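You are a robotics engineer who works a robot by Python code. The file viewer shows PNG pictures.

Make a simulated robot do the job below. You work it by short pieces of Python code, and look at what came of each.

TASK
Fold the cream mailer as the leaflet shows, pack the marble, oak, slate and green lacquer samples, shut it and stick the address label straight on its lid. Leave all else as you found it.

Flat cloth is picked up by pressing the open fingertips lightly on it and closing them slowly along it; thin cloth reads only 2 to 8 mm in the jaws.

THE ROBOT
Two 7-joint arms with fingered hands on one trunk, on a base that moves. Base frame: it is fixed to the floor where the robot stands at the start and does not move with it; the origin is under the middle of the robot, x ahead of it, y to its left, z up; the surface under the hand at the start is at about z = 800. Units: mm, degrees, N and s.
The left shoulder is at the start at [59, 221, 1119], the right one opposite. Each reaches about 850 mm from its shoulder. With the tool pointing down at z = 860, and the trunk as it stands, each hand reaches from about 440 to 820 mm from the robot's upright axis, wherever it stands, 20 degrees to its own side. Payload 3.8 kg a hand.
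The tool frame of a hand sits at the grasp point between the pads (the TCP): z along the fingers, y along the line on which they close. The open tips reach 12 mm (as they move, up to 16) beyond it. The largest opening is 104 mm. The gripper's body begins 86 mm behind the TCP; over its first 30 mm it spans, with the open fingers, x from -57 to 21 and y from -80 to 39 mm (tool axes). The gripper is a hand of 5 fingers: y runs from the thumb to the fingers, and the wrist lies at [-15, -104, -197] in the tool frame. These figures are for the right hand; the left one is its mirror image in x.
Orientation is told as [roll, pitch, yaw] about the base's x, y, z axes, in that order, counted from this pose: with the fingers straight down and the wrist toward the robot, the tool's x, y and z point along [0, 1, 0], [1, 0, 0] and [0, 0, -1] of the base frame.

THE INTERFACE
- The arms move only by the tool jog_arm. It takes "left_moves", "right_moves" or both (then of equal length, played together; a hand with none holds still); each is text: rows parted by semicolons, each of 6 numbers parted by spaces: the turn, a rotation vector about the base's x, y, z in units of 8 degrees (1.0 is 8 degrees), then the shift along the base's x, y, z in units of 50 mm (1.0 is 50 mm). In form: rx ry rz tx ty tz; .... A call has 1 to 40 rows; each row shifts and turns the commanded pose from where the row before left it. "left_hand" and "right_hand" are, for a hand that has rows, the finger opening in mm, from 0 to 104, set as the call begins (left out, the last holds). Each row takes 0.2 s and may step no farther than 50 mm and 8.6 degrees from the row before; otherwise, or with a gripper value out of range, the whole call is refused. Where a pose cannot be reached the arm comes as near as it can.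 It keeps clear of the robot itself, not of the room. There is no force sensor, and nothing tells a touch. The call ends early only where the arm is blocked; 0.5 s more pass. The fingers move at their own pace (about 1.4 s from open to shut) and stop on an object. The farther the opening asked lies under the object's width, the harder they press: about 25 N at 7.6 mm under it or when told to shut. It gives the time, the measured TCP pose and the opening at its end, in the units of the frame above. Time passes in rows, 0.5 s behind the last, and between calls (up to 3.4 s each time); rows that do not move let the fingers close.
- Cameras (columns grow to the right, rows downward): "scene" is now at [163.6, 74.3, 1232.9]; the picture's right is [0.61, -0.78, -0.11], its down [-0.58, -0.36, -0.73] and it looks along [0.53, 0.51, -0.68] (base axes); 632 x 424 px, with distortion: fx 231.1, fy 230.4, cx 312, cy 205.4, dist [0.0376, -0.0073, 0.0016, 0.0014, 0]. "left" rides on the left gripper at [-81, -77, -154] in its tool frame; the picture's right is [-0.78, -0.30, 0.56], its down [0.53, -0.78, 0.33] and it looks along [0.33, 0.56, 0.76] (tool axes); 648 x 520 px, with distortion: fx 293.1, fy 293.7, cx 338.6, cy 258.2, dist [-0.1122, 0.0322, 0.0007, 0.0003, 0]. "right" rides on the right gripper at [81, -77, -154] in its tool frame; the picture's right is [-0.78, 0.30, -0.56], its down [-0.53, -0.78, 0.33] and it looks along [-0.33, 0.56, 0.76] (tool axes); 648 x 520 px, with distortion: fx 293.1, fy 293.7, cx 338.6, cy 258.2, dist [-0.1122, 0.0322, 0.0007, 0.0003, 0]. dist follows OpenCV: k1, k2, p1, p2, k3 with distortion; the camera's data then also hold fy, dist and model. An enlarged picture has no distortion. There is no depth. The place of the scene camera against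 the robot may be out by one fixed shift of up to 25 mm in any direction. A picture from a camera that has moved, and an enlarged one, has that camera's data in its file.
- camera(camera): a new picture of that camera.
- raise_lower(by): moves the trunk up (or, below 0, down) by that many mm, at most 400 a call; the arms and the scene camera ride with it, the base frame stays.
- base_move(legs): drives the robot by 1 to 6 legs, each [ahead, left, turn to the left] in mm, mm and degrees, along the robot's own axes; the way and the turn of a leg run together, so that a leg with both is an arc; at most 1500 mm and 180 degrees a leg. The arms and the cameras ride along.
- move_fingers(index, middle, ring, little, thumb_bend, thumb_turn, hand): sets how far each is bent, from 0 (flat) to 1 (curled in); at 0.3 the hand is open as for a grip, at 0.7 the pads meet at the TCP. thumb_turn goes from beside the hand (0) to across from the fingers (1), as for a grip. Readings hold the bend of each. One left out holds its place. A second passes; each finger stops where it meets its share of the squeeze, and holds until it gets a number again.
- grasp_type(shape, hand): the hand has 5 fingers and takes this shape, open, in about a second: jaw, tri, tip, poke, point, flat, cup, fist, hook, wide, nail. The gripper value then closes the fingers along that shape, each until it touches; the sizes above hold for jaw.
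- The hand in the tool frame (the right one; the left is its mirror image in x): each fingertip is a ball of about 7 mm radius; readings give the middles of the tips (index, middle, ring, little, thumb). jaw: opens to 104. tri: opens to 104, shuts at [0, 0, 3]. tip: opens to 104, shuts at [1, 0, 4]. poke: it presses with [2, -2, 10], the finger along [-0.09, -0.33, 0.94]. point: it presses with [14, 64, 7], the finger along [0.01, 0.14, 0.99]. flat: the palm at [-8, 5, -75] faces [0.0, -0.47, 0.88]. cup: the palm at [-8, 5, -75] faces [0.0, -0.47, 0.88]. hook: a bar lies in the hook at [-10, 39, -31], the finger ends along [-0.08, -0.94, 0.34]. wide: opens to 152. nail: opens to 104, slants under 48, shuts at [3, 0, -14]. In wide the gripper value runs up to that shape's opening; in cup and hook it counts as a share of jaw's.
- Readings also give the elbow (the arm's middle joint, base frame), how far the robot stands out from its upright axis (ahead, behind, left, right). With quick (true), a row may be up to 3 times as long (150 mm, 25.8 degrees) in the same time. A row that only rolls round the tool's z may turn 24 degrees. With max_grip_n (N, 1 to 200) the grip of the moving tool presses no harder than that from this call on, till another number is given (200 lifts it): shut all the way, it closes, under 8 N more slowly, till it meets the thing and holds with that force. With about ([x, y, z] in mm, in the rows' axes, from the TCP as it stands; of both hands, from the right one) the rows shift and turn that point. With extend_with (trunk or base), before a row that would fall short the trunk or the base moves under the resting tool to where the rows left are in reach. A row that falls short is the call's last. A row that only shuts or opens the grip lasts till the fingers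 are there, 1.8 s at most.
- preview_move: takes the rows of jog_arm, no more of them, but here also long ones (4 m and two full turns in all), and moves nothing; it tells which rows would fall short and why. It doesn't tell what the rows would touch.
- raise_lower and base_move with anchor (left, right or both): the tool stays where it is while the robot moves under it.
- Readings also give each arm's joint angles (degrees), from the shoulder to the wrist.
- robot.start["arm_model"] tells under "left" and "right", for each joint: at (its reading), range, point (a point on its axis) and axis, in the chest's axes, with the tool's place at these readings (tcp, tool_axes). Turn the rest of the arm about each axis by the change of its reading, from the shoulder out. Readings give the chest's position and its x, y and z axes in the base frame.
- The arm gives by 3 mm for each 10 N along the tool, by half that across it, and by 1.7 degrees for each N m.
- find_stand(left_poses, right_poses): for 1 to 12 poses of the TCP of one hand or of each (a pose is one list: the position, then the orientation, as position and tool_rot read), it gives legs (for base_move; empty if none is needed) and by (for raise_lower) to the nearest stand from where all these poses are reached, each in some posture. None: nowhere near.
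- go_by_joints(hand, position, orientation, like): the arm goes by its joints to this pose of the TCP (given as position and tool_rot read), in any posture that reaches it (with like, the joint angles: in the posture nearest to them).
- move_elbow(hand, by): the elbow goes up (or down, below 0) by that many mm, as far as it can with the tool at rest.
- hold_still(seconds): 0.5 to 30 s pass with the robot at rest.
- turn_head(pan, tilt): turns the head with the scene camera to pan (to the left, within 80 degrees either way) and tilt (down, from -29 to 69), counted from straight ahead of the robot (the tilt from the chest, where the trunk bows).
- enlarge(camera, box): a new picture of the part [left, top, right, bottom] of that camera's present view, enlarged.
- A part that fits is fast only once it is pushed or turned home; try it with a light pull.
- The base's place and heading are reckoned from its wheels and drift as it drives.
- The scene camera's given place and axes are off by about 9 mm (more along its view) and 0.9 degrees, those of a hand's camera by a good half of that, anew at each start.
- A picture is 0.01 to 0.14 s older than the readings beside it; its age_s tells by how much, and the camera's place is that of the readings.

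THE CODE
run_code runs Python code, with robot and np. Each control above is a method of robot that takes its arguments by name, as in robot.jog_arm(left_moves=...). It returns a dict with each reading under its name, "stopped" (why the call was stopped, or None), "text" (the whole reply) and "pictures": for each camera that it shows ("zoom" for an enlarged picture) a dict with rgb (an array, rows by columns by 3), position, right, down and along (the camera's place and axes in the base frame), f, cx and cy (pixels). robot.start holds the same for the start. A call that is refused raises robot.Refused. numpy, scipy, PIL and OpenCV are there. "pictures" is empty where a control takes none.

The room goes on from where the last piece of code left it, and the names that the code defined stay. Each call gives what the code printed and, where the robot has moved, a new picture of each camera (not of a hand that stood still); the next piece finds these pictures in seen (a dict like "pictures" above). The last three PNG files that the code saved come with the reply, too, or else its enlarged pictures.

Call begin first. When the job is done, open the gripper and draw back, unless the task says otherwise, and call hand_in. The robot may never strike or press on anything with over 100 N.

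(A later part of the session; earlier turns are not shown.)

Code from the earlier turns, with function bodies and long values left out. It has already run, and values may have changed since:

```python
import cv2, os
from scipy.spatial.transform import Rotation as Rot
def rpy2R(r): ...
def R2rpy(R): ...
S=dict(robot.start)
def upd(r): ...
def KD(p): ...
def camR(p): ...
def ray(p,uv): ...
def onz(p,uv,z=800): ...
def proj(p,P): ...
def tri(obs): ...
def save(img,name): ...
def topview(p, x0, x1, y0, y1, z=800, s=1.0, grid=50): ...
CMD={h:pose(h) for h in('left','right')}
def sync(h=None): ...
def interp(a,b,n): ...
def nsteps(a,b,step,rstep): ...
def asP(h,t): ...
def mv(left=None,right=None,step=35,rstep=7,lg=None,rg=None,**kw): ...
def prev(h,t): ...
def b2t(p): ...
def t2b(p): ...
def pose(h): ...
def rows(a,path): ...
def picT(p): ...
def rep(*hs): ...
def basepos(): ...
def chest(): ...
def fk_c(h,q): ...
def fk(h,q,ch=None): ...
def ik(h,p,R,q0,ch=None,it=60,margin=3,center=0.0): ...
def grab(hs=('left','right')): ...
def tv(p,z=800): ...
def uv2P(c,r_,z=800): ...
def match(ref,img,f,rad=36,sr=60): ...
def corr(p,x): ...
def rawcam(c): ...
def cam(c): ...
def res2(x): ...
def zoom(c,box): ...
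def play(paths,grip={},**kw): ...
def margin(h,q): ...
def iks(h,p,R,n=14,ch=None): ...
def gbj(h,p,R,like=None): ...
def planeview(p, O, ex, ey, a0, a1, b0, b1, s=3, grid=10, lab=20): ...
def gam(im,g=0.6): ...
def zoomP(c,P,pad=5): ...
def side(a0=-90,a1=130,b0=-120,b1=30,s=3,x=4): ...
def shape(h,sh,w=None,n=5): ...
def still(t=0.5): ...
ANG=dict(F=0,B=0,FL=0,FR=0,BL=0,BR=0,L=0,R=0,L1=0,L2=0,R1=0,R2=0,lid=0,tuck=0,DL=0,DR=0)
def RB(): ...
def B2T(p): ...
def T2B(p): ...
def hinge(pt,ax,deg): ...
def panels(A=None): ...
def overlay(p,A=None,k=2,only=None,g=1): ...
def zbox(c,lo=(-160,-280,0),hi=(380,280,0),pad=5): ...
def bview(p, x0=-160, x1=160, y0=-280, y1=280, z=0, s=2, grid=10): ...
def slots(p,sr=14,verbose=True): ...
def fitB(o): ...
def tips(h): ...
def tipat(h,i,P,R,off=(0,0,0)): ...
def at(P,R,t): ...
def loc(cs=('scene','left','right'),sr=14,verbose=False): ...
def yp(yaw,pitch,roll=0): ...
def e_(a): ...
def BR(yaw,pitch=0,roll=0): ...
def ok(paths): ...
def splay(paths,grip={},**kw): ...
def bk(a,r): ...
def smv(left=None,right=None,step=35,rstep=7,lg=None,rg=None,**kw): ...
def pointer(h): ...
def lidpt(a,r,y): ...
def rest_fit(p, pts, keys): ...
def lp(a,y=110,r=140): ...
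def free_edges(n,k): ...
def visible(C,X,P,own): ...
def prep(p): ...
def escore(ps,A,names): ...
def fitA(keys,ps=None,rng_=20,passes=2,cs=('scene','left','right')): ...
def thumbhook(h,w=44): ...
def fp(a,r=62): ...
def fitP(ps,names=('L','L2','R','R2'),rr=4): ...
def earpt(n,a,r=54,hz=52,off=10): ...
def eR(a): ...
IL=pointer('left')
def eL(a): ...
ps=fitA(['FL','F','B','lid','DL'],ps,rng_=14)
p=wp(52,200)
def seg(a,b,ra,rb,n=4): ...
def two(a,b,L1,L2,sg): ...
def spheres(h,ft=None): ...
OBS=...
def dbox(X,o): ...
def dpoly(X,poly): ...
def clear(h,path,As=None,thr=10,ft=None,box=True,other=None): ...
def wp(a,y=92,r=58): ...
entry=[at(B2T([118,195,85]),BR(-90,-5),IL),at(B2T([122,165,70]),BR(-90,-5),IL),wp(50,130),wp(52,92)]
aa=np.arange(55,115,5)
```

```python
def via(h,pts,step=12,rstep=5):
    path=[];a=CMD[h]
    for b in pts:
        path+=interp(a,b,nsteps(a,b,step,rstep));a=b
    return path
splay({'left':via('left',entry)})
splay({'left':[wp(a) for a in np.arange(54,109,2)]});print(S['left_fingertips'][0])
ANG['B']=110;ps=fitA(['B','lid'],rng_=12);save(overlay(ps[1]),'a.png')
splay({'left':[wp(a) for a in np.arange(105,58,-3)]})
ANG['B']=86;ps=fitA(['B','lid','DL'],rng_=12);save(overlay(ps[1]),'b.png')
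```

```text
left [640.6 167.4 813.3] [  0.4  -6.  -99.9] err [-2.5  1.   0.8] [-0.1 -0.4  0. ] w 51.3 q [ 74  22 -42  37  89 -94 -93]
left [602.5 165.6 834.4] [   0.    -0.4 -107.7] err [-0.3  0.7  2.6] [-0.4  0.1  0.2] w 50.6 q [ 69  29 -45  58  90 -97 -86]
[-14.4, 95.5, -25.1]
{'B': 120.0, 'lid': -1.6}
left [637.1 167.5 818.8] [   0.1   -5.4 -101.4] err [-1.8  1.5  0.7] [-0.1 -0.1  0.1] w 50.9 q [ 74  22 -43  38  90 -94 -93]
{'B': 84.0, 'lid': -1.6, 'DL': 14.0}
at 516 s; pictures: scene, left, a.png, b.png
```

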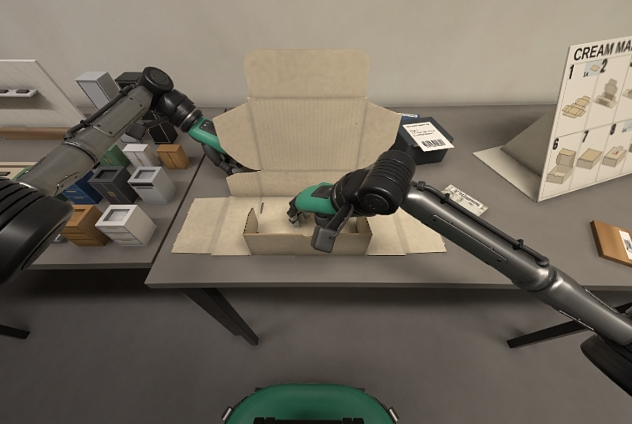

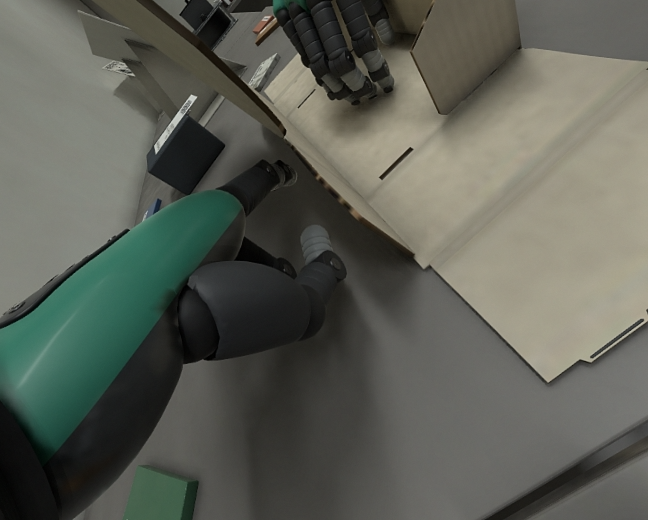

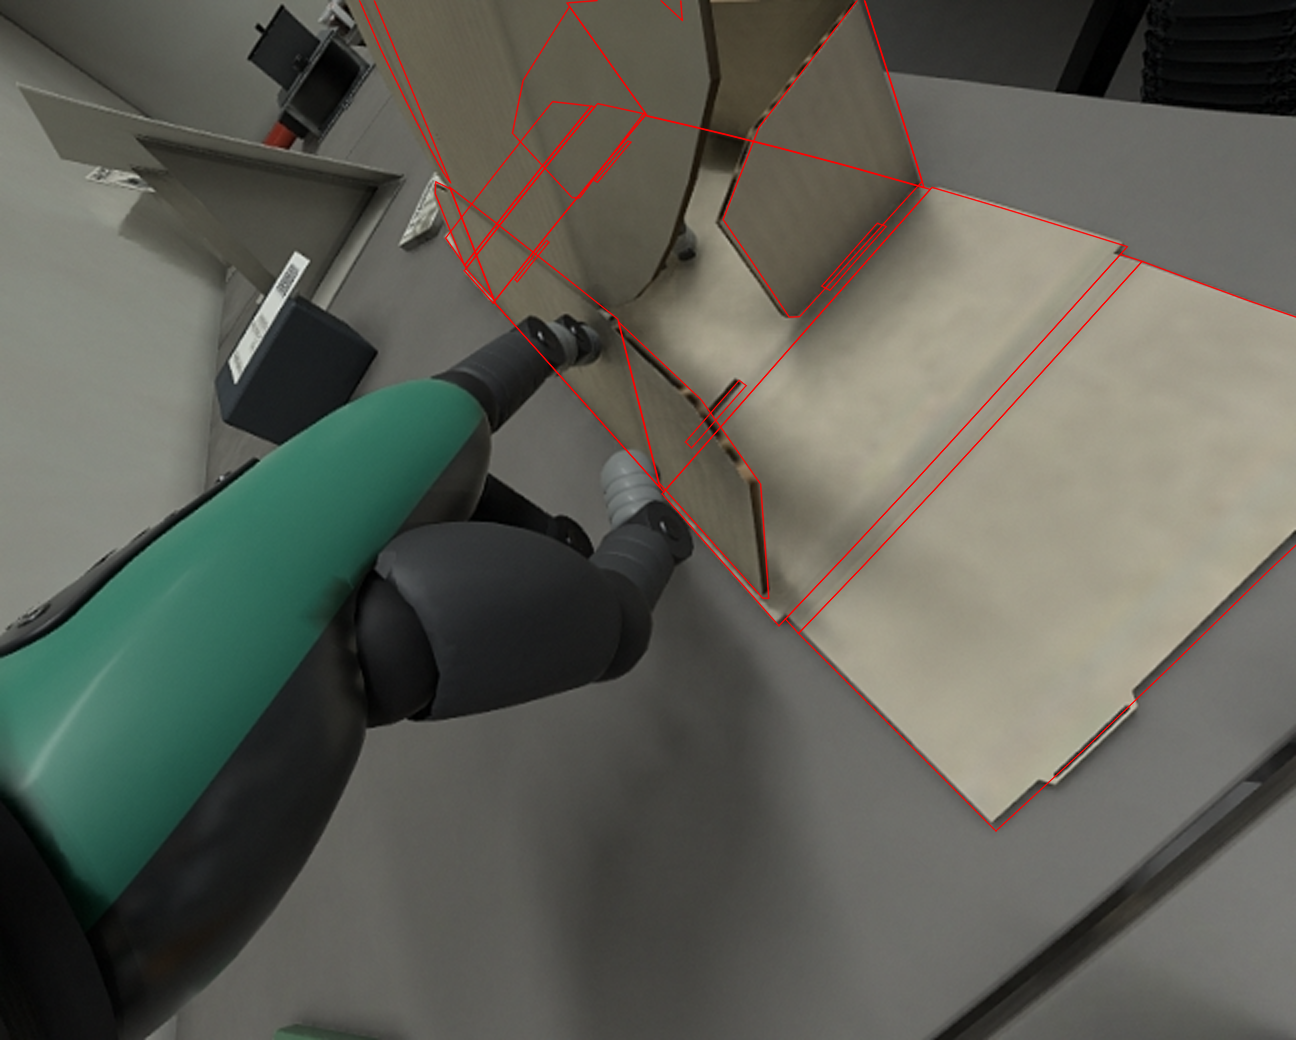

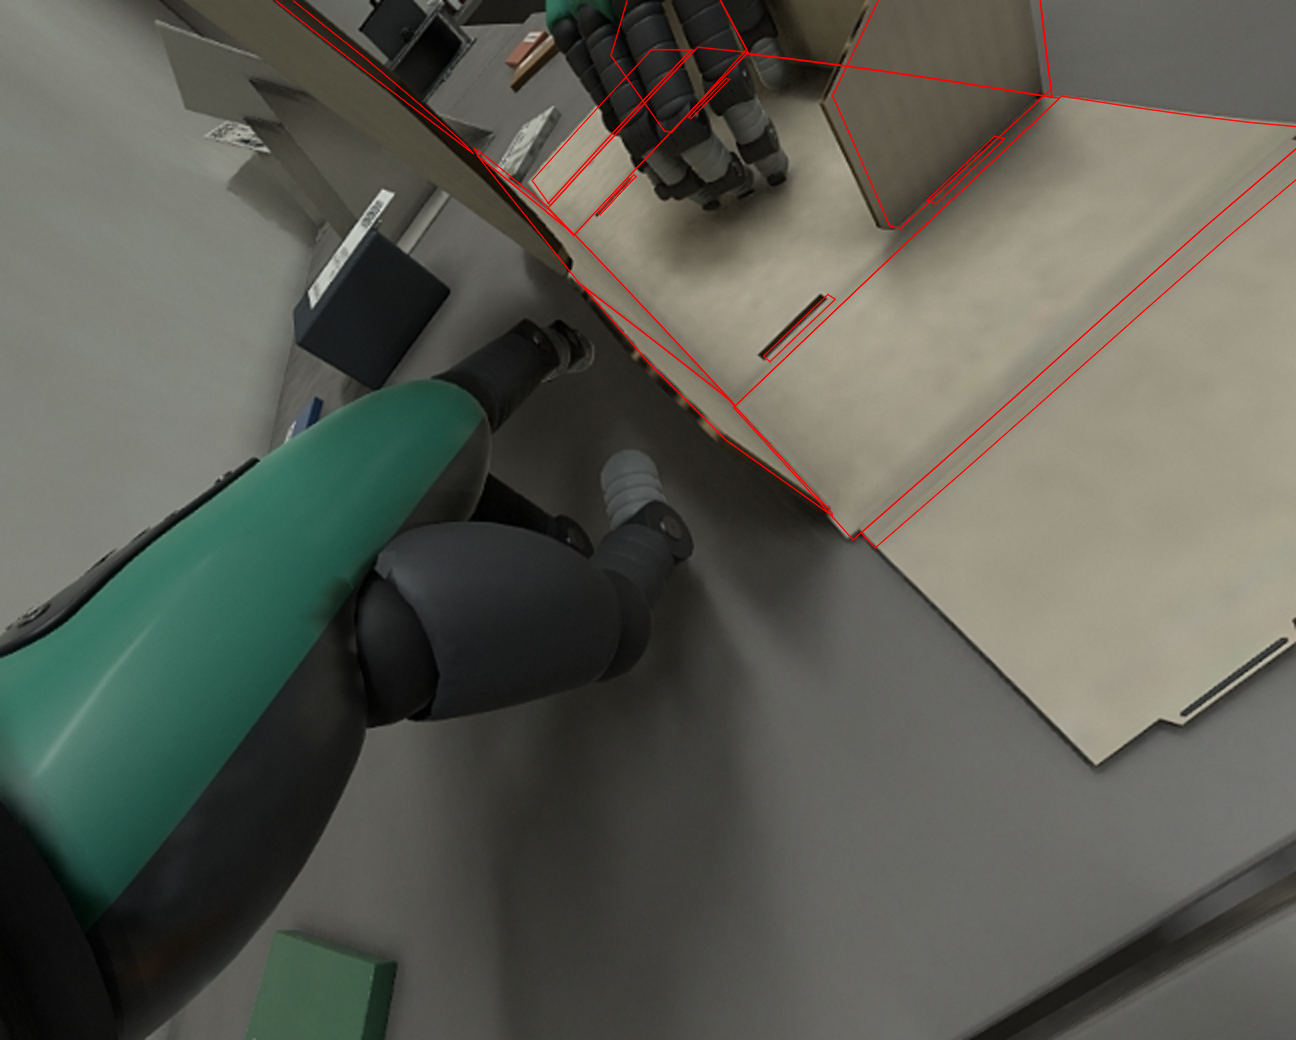

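```python
splay({'left':[wp(a) for a in np.arange(63,112,3)]})
splay({'left':[wp(a) for a in np.arange(108,58,-3)]})
ex=[wp(58,130),at(B2T([112,165,62]),BR(-92,-3),IL)]
splay({'left':via('left',ex)})
smv(right=(B2T([-32,-10,25]),BR(50)),step=6)
smv(right=(B2T([0,-22,25]),BR(90)),rg=90,step=10)
ANG['B']=86;ps=[cam(c) for c in('scene','left','right')];fitP(ps);ps=fitA(['B','lid','DL','F','FR','FL'],ps,rng_=8)
for x in(18,22,26): clear('right',[(B2T([x,-22,20]),BR(90))],thr=8)
save(overlay(ps[2]),'a.png')
```

```text
left [599.4 164.7 831.2] [   0.1   -0.4 -107.3] err [-0.4 -0.1  0.4] [-0.4  0.   0.6] w 48.3 q [ 68  29 -43  60  89 -97 -86]
left [637.7 167.6 818.4] [   0.4   -5.3 -101.6] err [-1.3  1.6  0.3] [-0.  -0.4 -0.1] w 52.0 q [ 74  22 -42  39  88 -95 -93]
left [628.5 244.6 836. ] [  0.4  -3.  -92.1] err [-2.1  0.8  0.8] [-0.  -0.4 -0.2] w 52.0 q [ 70  34 -40  50  91 -94 -86]
right [473.2 -26.6 828.1] [ 0.1  0.  50.1] err [-0.5 -0.7 -1.1] [ 0.1  0.1 -0. ] w 69.1 q [ 46  34 -50 120  45 -75  12]
right [505.1 -37.8 829.9] [ 0.1 -0.1 90.1] err [-0.7  0.1  0.7] [ 0.1  0.1 -0. ] w 90.2 q [ 56  30 -49  98  78 -78 -41]
box {'x': 504.5, 'y': -15.6, 'a': 0.2, 'z': 804.2}
{'B': 88.0, 'lid': -0.6, 'DL': 12.0, 'F': 90.0, 'FR': 97.0, 'FL': 92.0}
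clear right {'wrist/DR': (2, 0), 'body/lid': (7, 0), 'index/base': (7, 0), 'middle/base': (7, 0), 'little/B': (7, 0), 'little/lid': (7, 0), 'thumb/base': (8, 0)}
clear right {'wrist/DR': (-2, 0), 'body/lid': (3, 0), 'little/B': (3, 0), 'little/lid': (3, 0), 'wrist/lid': (5, 0), 'wrist/tuck': (7, 0), 'index/base': (7, 0), 'middle/base': (7, 0), 'thumb/base': (8, 0)}
clear right {'wrist/DR': (-6, 0), 'body/lid': (-1, 0), 'little/B': (-1, 0), 'little/lid': (-1, 0), 'wrist/lid': (1, 0), 'wrist/tuck': (4, 0), 'index/base': (7, 0), 'middle/base': (7, 0), 'thumb/base': (8, 0)}
at 529 s; pictures: scene, right, left, a.png
```

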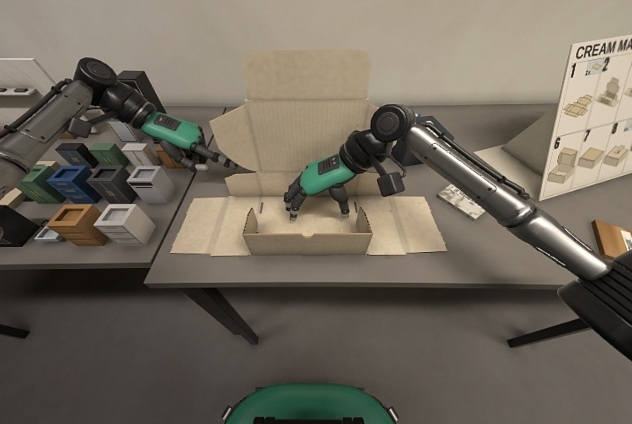

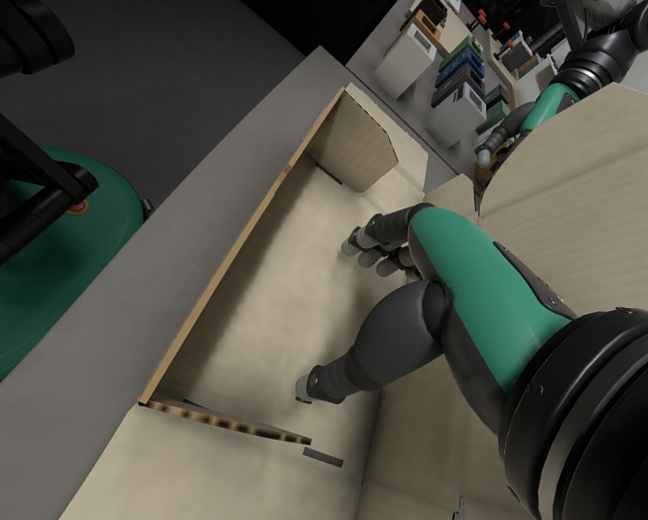

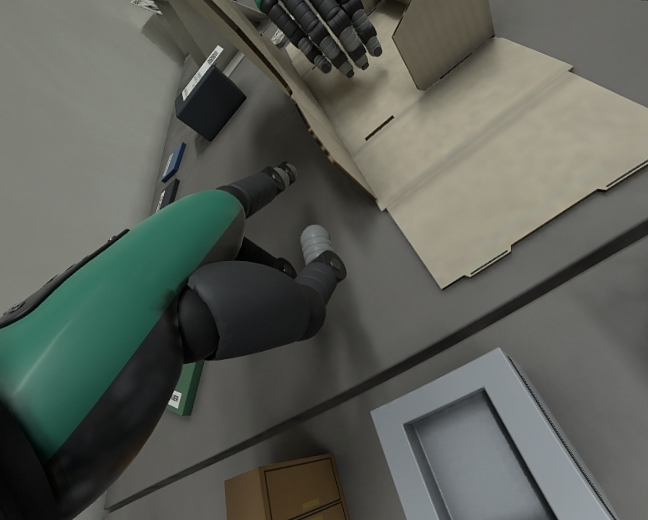

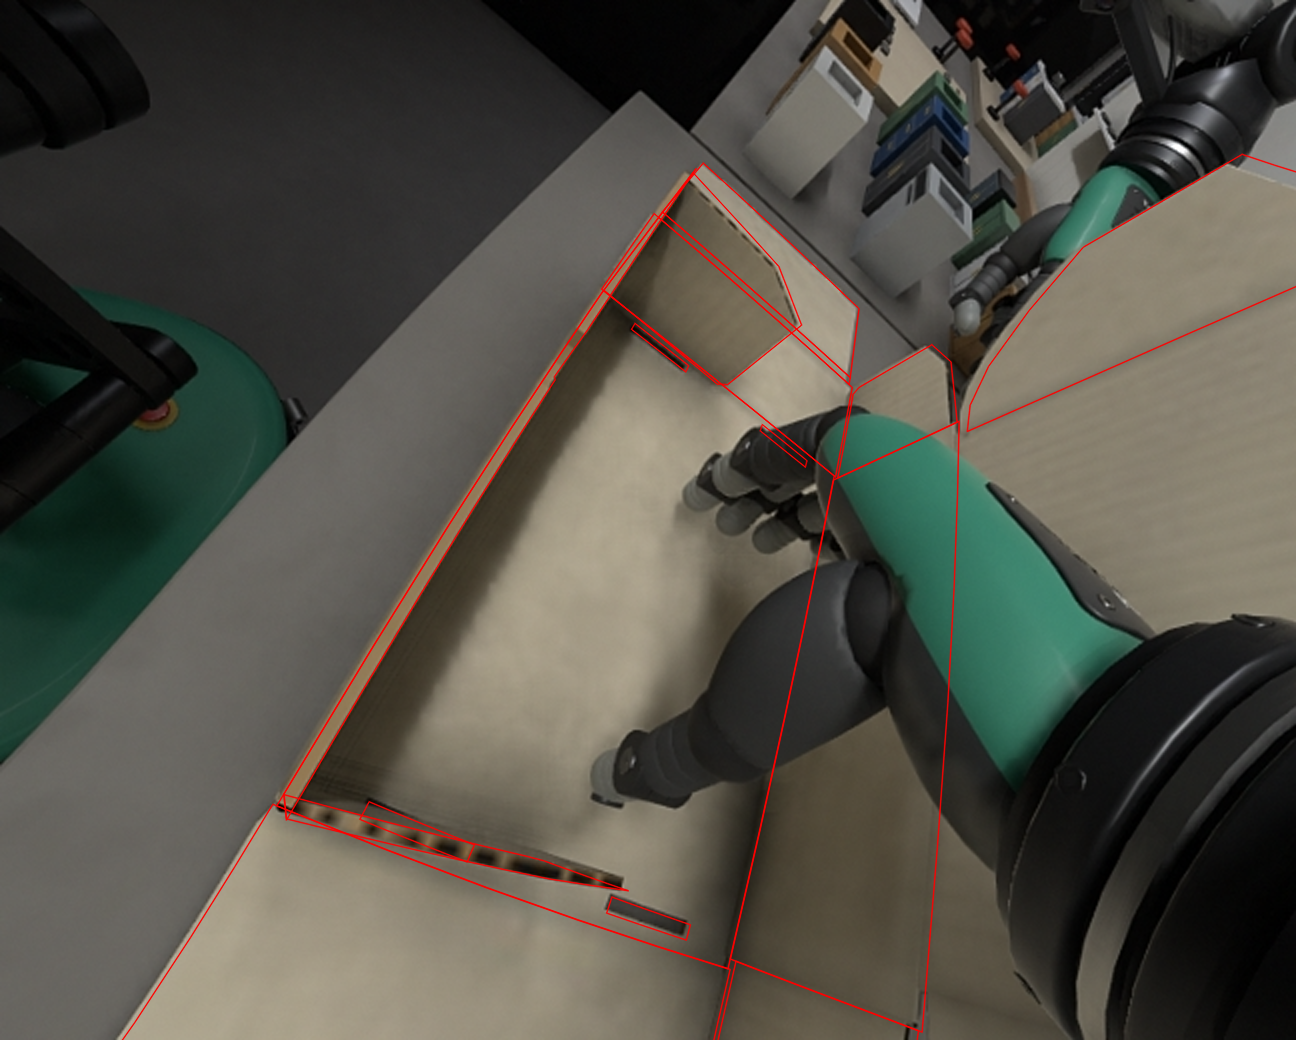

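```python
smv(right=(B2T([24,-22,16]),BR(88)),step=4)
smv(right=(B2T([24,-22,4]),BR(88)),step=4)
ANG['B']=87
def eBL(a): return at(B2T(earpt('BL',a,r=57,hz=25)),BR(-np.interp(a,[0,60,110],[98,88,80]),-2),IL)
aa=np.arange(-12,135,8);clear('left',[eBL(a) for a in aa],[{'BL':max(a,0)} for a in aa]);print(aa)
ok({'left':[eBL(a) for a in aa]})
```

```text
right [528.8 -36.9 819.4] [ 0.1  0.  88.2] err [ 0.2  0.6 -0.8] [ 0.   0.1 -0. ] w 90.2 q [ 57  28 -50  92  78 -77 -43]
right [529.4 -36.7 812.7] [-0.3 -0.8 88.4] err [0.8 0.8 4.5] [ 0.8 -0.3  0.2] w 89.0 q [ 56  28 -50  91  78 -76 -44]
clear left {'index/BL': (-1, 7)}
[-12  -4   4  12  20  28  36  44  52  60  68  76  84  92 100 108 116 124 132]
at 532 s; pictures: scene, right
```

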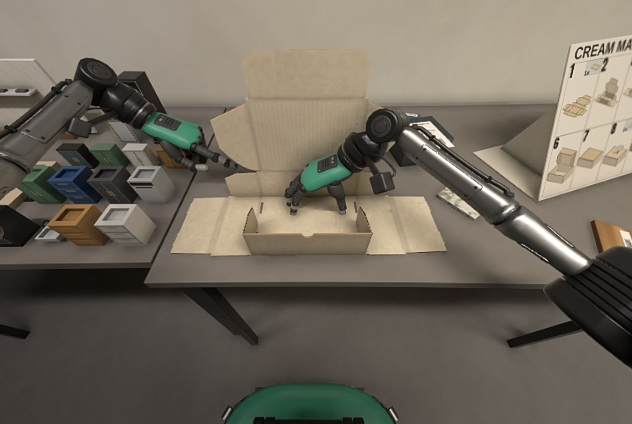

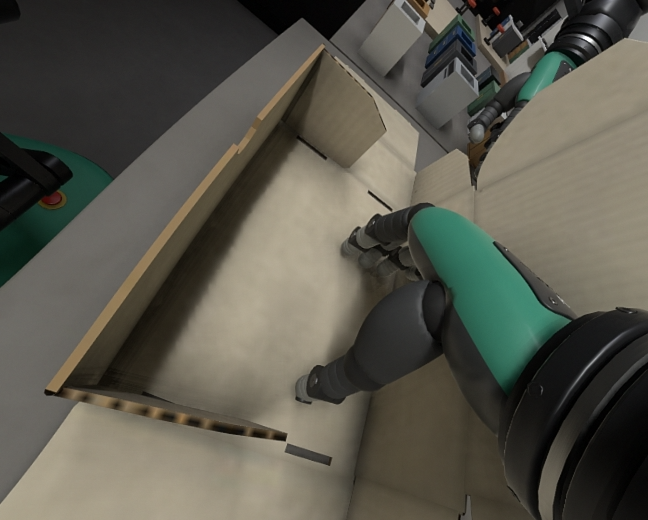

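```python
smv(left=eBL(-12),step=10)
splay({'left':[eBL(a) for a in np.arange(-9,61,3)]});print(S['left_fingertips'][0])
ANG['BL']=55;ps=fitA(['BL','B'],rng_=10)
save(overlay(ps[1]),'a.png')
```

```text
left [624.2 242.  798.2] [  0.4  -1.9 -98.1] err [-1.4  0.5 -0.5] [ 0.  -0.4 -0.3] w 52.0 q [ 70  31 -42  44  89 -94 -94]
left [542.6 229.2 803. ] [  0.3  -2.  -88.1] err [-0.7  1.8  0.9] [ 0.  -0.3 -0.3] w 51.6 q [ 49  50 -36  85  95 -82 -70]
[-13.6, 97.0, -25.8]
{'BL': 64.0, 'B': 87.0}
at 539 s; pictures: scene, right, left, a.png
```

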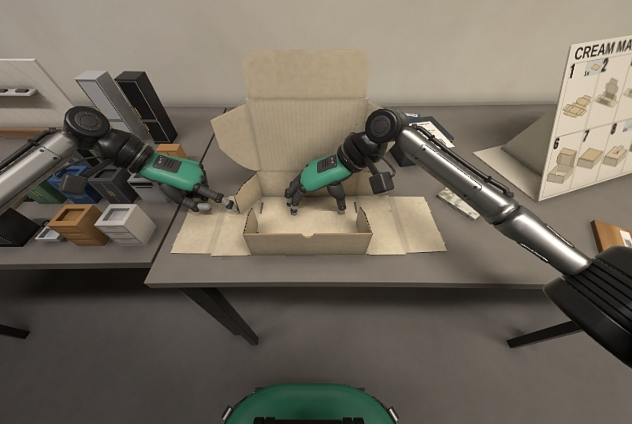

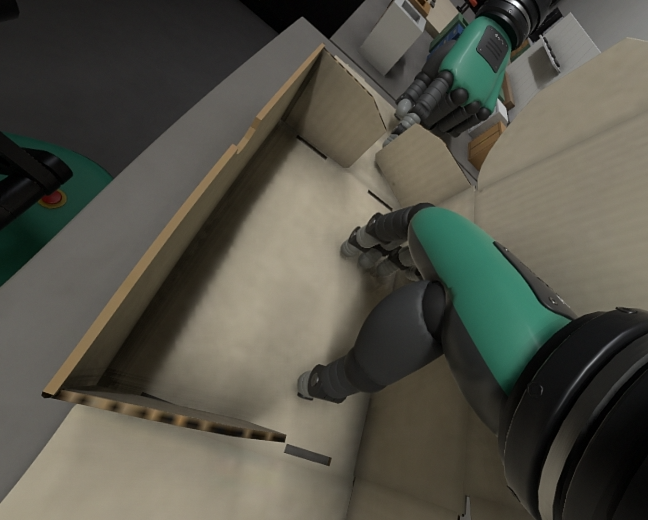

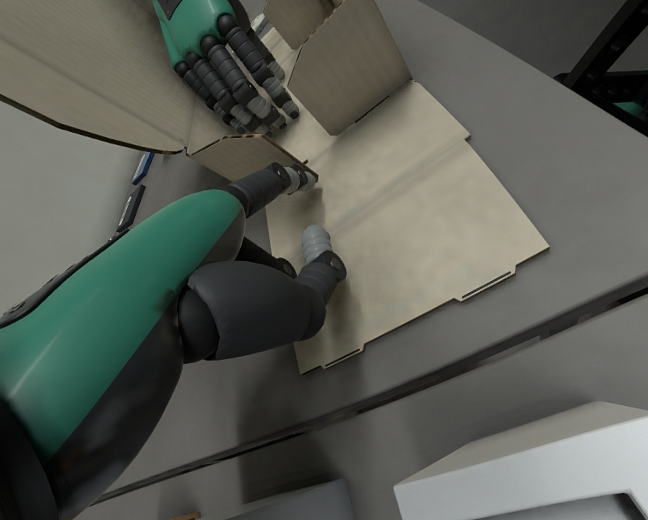

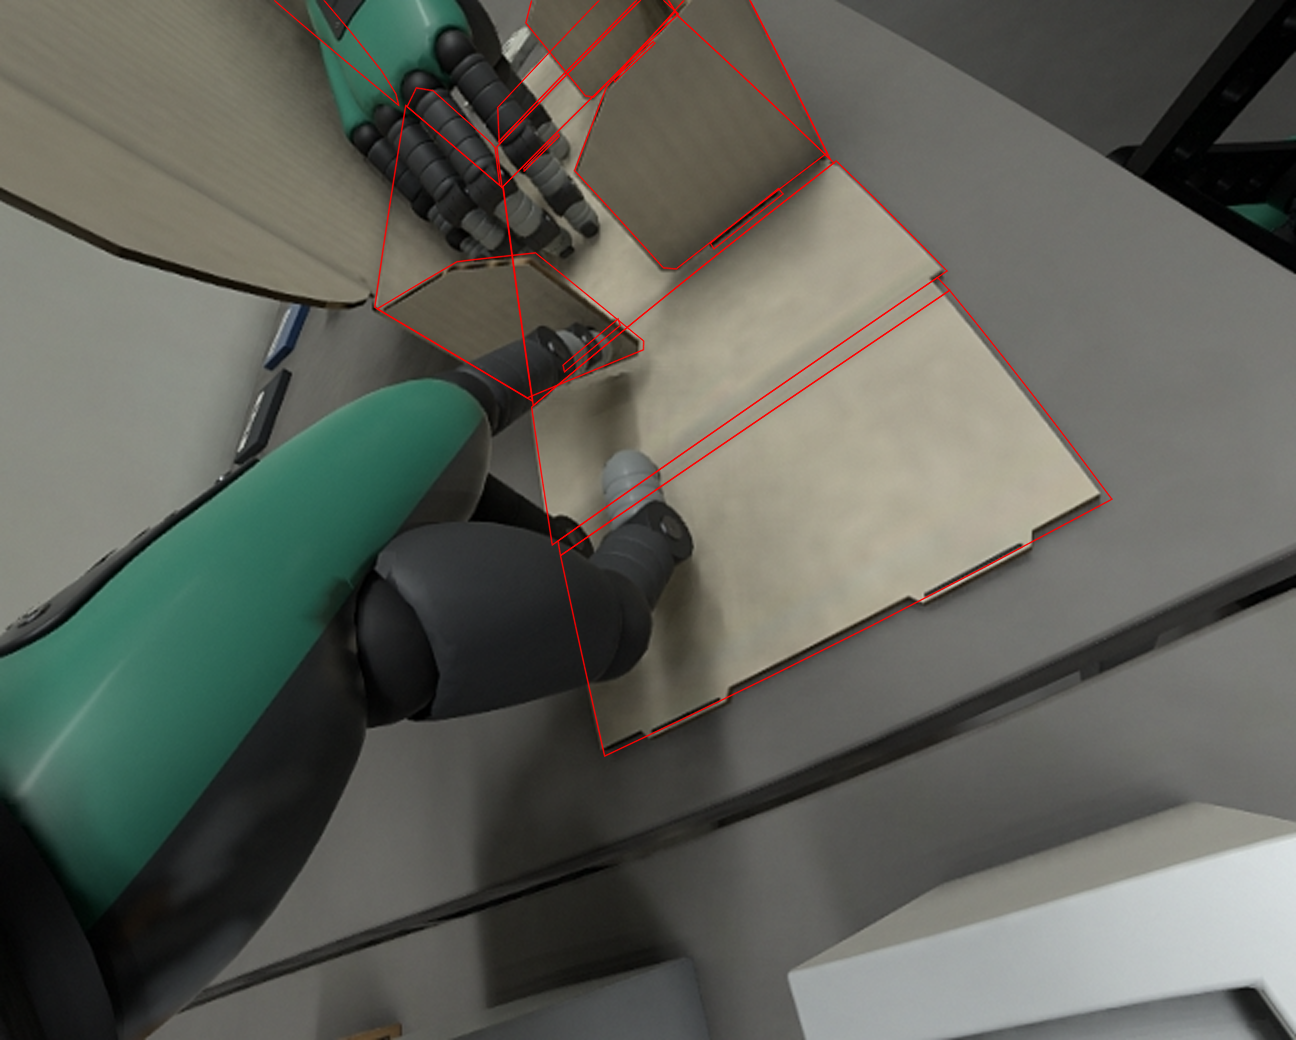

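```python
splay({'left':[eBL(a) for a in np.arange(63,133,3)]});print(S['left_fingertips'][0])
splay({'left':[eBL(a) for a in np.arange(127,64,-5)]})
smv(left=(CMD['left'][0]+[-25,15,60],None),step=15)
ANG['BL']=92;ps=[cam(c) for c in('scene','left','right')];fitP(ps);ps=fitA(['BL','FL','B','lid','DL'],ps,rng_=14)
save(overlay(ps[2]),'b.png')
```

```text
left [524.2 159.9 803.8] [  0.2  -2.2 -80.4] err [-1.3  0.5  1.4] [-0.2 -0.2 -0.6] w 52.8 q [ 45  49 -38  98  88 -73 -52]
[-11.4, 97.7, -25.9]
left [535.6 222.5 802.7] [  0.2  -2.1 -86.9] err [-1.6  0.8  0.4] [-0.1 -0.2 -0.2] w 50.9 q [ 47  50 -35  87  95 -81 -68]
left [511.2 238.2 863.8] [  0.3  -2.1 -86.8] err [-1.   1.5  1.5] [-0.1 -0.3 -0.1] w 51.3 q [ 47  58 -32  96 101 -84 -63]
box {'x': 504.7, 'y': -13.3, 'a': -0.6, 'z': 804.2}
{'BL': 100.0, 'FL': 92.0, 'B': 79.0, 'lid': -10.2, 'DL': 8.0}
at 549 s; pictures: scene, left, b.png
```

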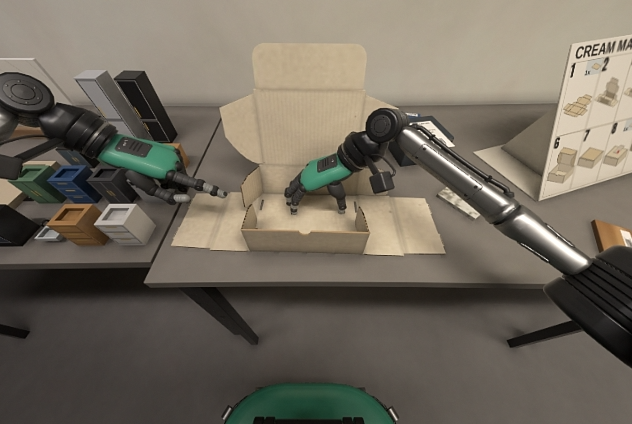

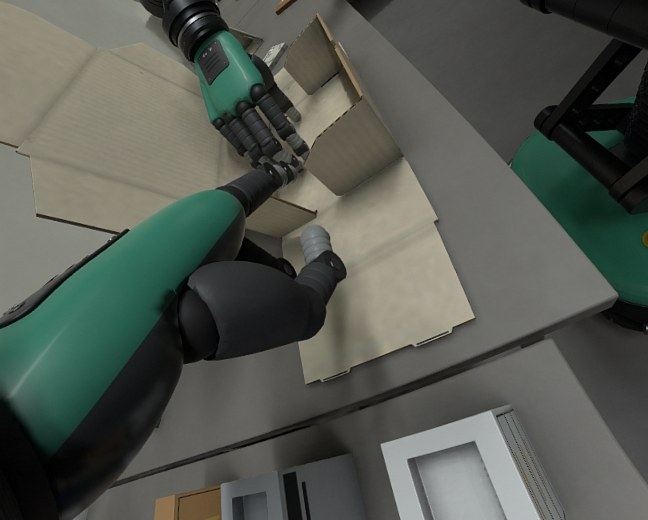

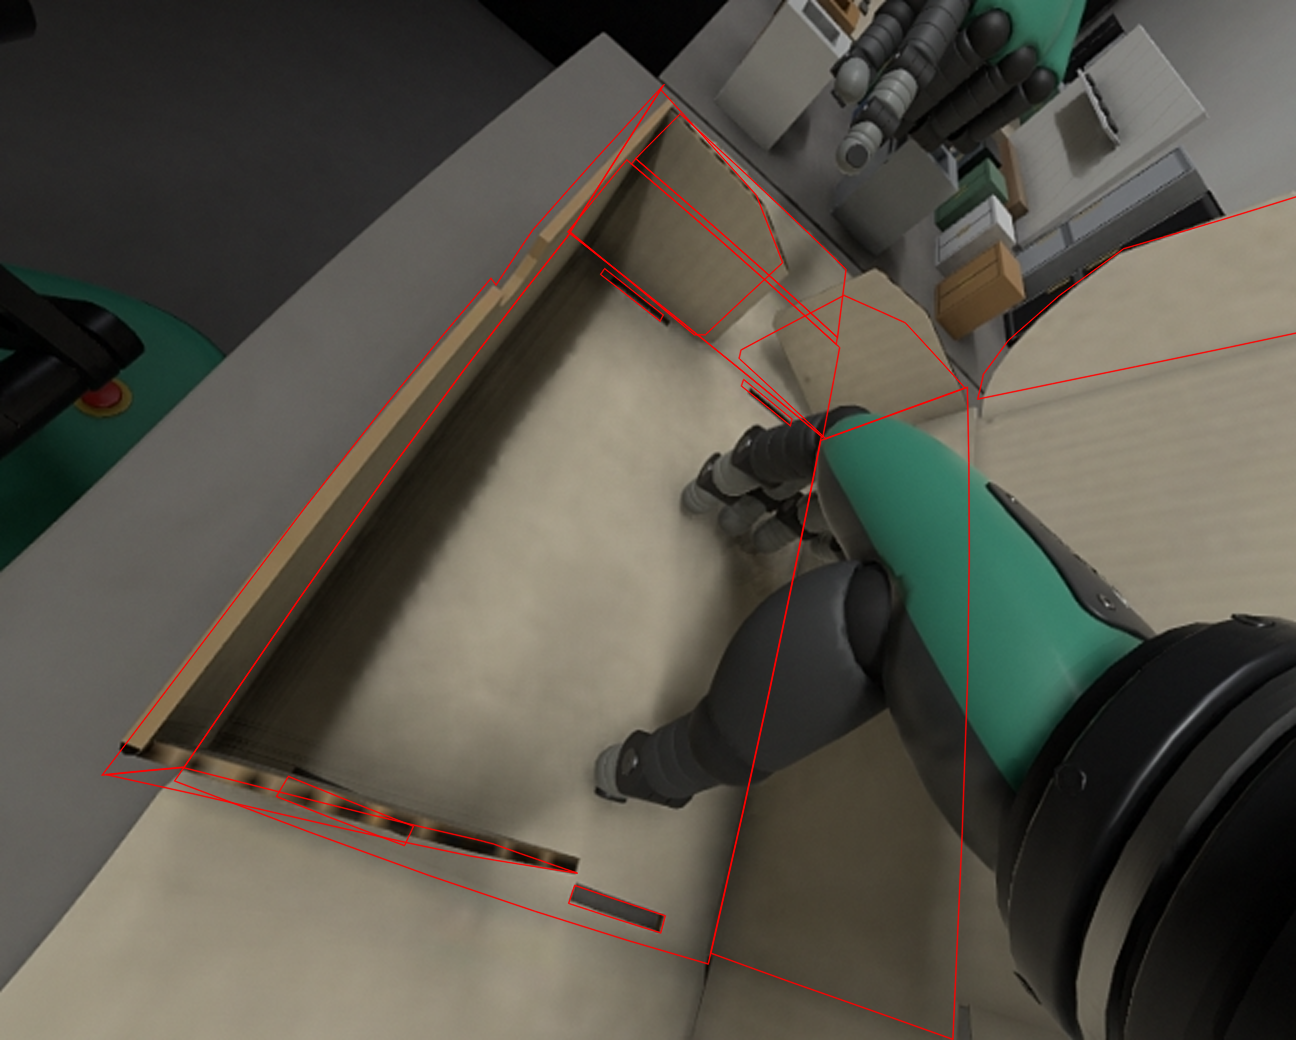

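```python
smv(right=(CMD['right'][0]+[-4,0,14],None),step=5)
smv(right=(B2T([-5,-20,110]),BR(85)),left=(B2T([-20,230,140]),BR(-80)),step=15)
smv(right=(B2T([-20,-170,150]),BR(75)),left=(B2T([-20,170,150]),BR(-75)))
loc()
ps=[cam(c) for c in('scene','left','right')];fitP(ps,rr=2)
ANG['BL']=85
ps=fitA(['B','lid','BL','BR','DL','DR','F','FL','FR'],ps,rng_=14)
save(overlay(zbox('scene',(-90,-190,0),(110,190,80))),'a.png');save(overlay(zbox('right',(-80,60,0),(110,160,80))),'b.png');save(overlay(zbox('left',(-80,-190,0),(110,130,80))),'c.png')
```

```text
right [524.  -36.5 822.1] [ 0.  -0.1 88.2] err [-0.6  1.  -0.1] [ 0.1 -0.  -0. ] w 88.6 q [ 57  29 -49  93  77 -77 -42]
left [487.2 217.3 943.9] [  0.1  -0.2 -80.7] err [ 0.1  0.5 -0.3] [-0.2 -0.1 -0.1] w 51.3 q [ 52  62 -28 108 102 -86 -45]
right [499.1 -33.8 912.8] [-0.2 -0.2 84.7] err [-0.4 -0.5 -1.4] [ 0.2 -0.2  0.3] w 88.6 q [ 63  31 -46 104  80 -83 -27]
left [485.7 157.2 955.6] [  0.1  -0.1 -75.7] err [-0.8  0.4  1.4] [-0.1 -0.1 -0.1] w 51.3 q [ 56  56 -32 113  95 -84 -30]
right [ 481.5 -183.6  954.5] [-0.1 -0.3 74.6] err [-1.5 -0.5  0.3] [ 0.3 -0.2  0.2] w 88.6 q [ 54  54 -29 114  93 -85 -28]
box [509.7 -13.6  -2. ] res 1.56
box {'x': 509.9, 'y': -14.1, 'a': -2.1, 'z': 804.2}
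{'B': 75.0, 'lid': 0.4, 'BL': 72.0, 'BR': 0.0, 'DL': 16.0, 'DR': -2.0, 'F': 90.0, 'FL': 90.0, 'FR': 98.0}
at 553 s; pictures: scene, right, left, a.png, b.png, c.png
```

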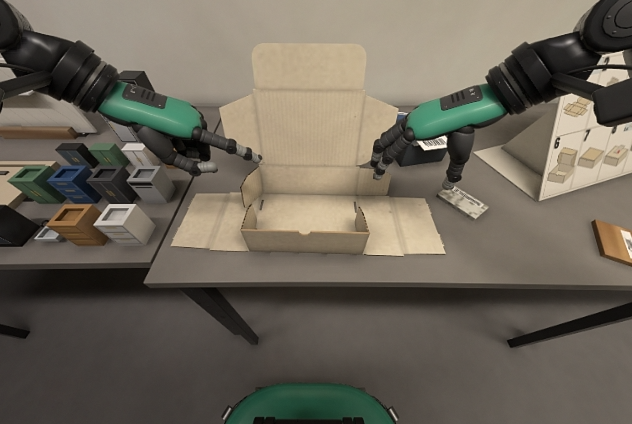

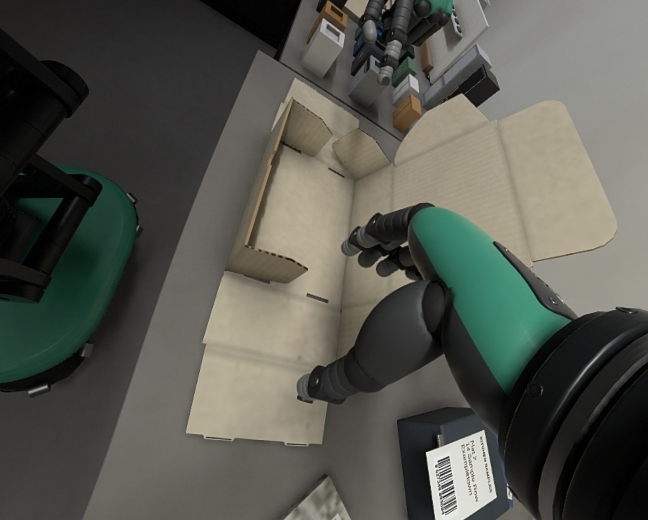

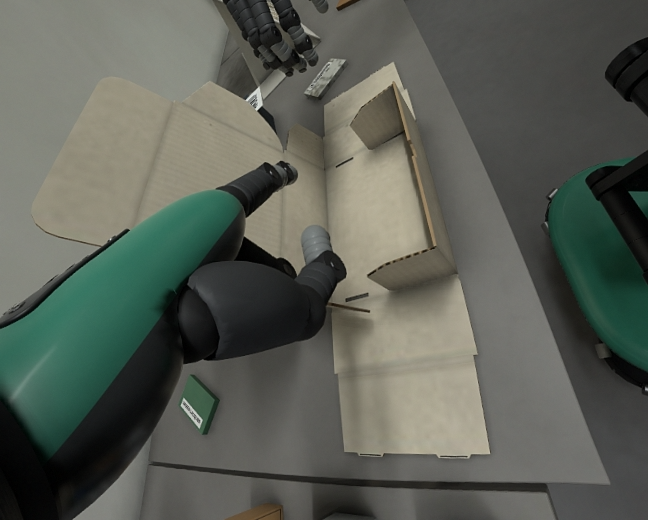

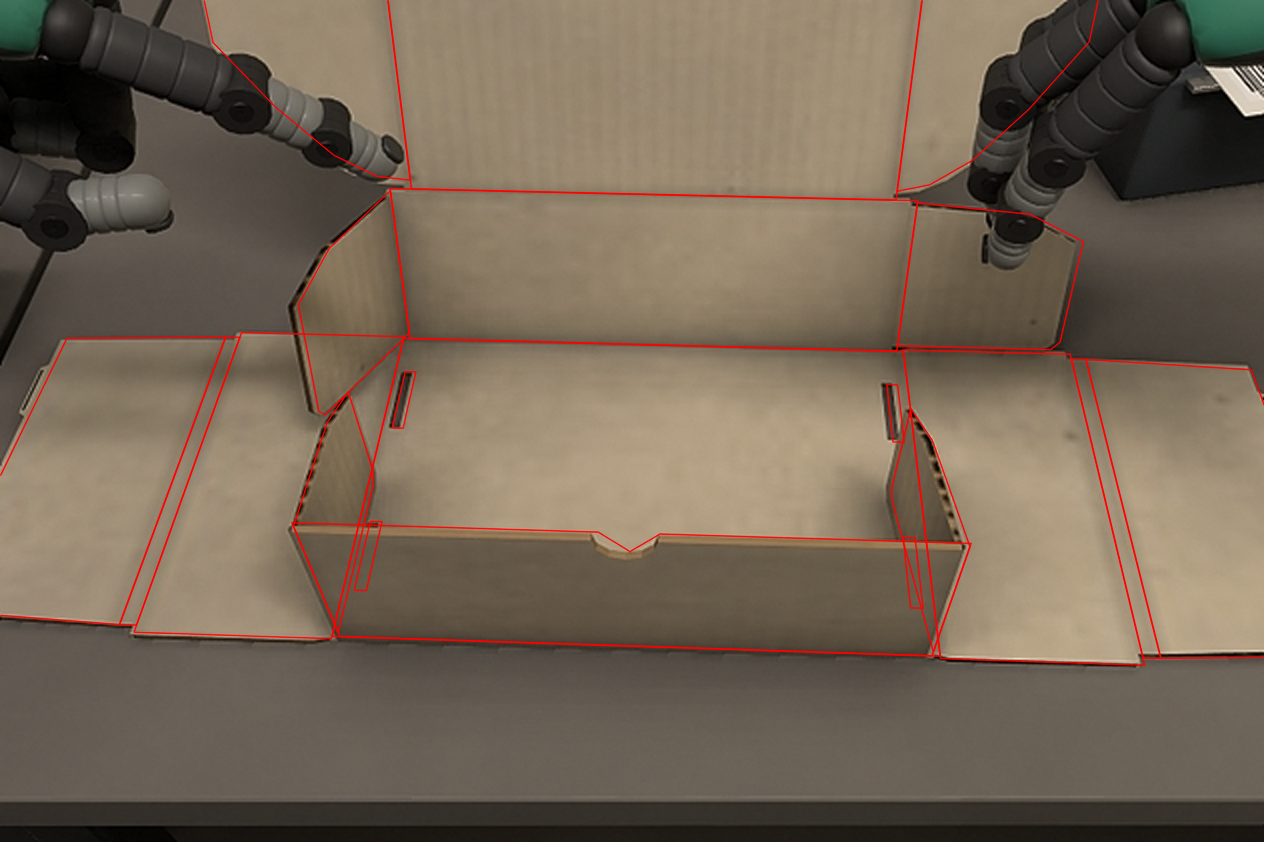

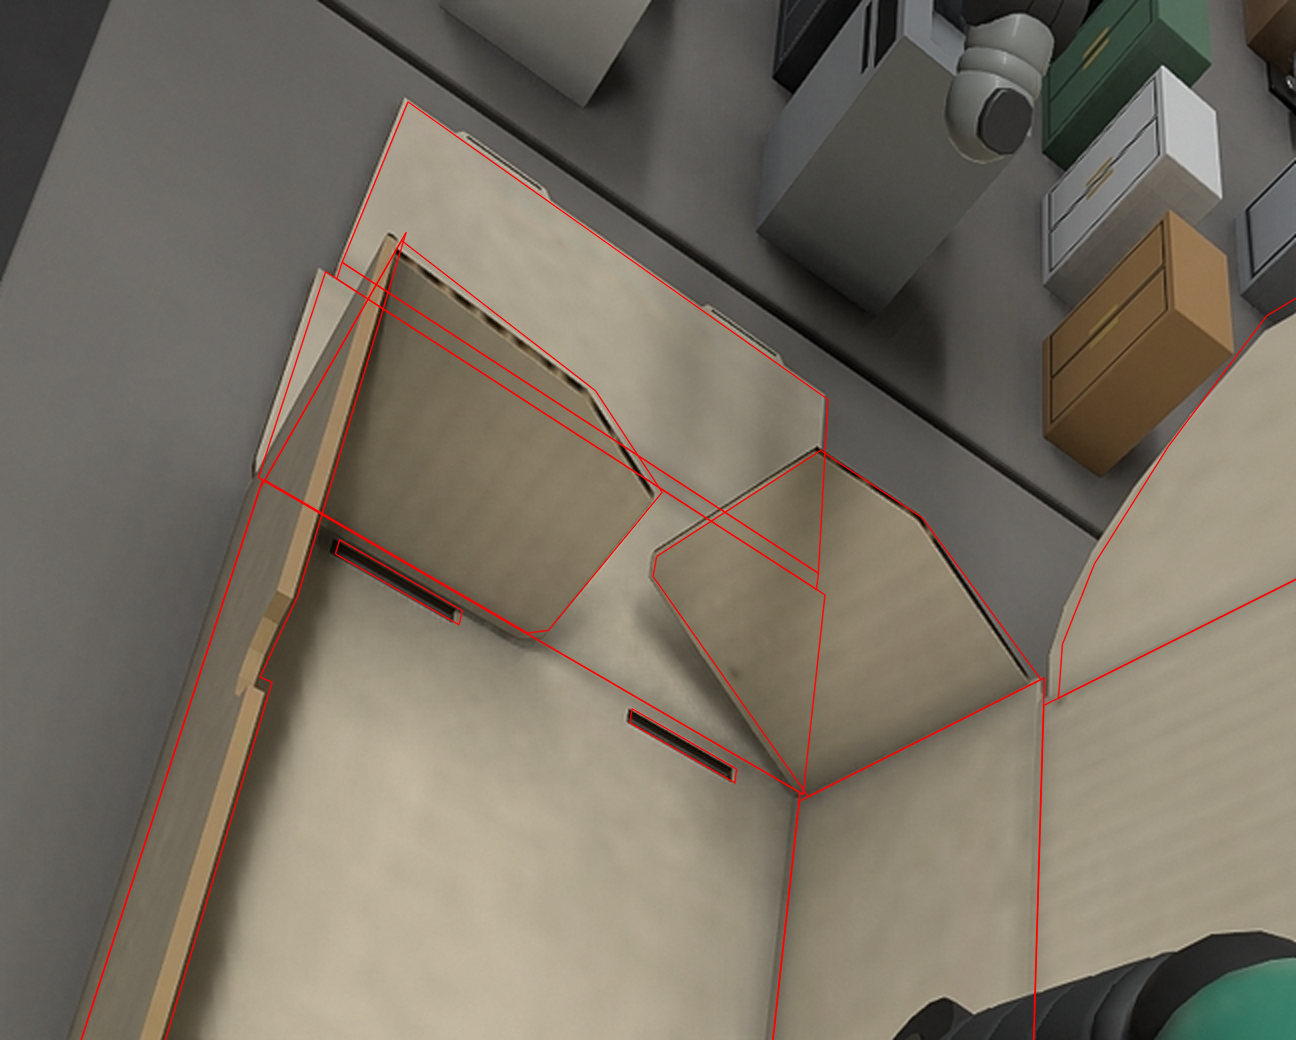

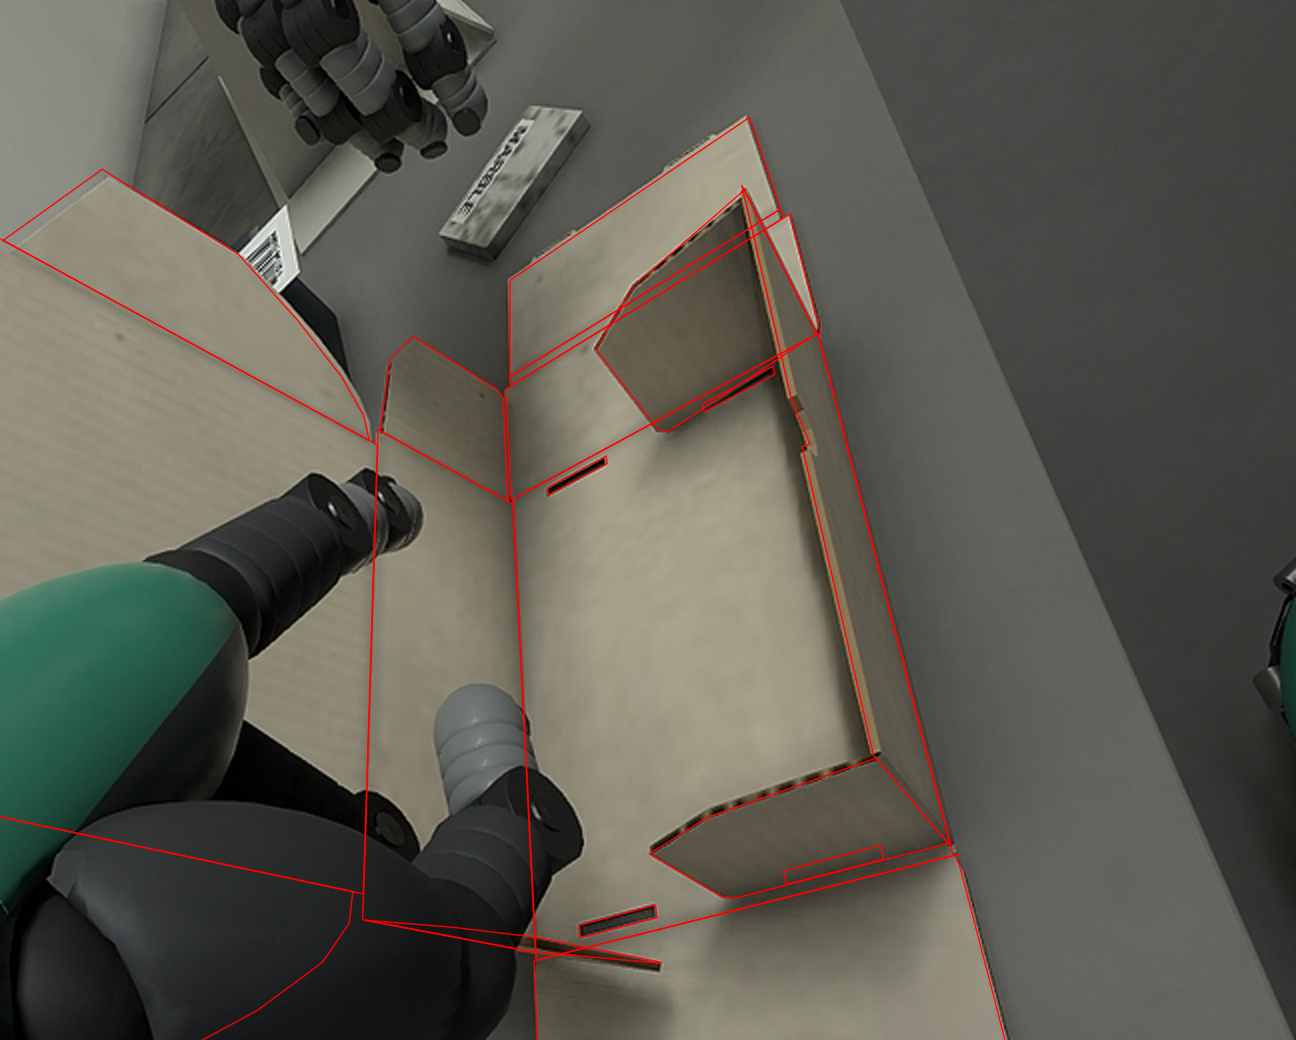

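```python
ANG.update(DR=0,lid=0,DL=14)
shape('left','point');still(.5);PL=np.array(S['left_fingertips'][0]);print(PL)
smv(right=(B2T([-30,-10,110]),BR(50)),rg=70)
smv(right=(B2T([-30,-10,22]),BR(50)),step=15)
smv(right=(B2T([-30,-10,4]),BR(50)),step=5)
def oBL(a): return at(B2T(earpt('BL',a,r=52,hz=47,off=-7)),BR(np.interp(a,[0,80],[-25,-45]),np.interp(a,[0,60],[5,22])),PL)
aa=np.arange(90,-20,-8);clear('left',[oBL(a) for a in aa],[{'BL':min(a,72)} for a in aa]);print(aa)
ok({'left':[oBL(a) for a in aa]})
```

```text
[-14.6  63.7   0.3]
right [478.  -22.5 912.5] [-0.1 -0.2 48.1] err [-1.6  0.5 -1.7] [ 0.1 -0.2  0.2] w 70.0 q [ 59  33 -49 122  54 -83  19]
right [480.1 -24.4 825.4] [-0.1 -0.1 48.1] err [ 0.5 -1.4 -0.8] [ 0.  -0.1  0.2] w 70.0 q [ 50  36 -54 118  45 -72  16]
right [480.1 -22.1 815.3] [-0.2 -0.3 48.2] err [0.5 0.9 7.1] [ 0.1 -0.3  0.3] w 69.6 q [ 49  36 -55 118  44 -71  16]
clear left {'index/BL': (-2, 8)}
[ 90  82  74  66  58  50  42  34  26  18  10   2  -6 -14]
at 559 s; pictures: scene, right, left
```

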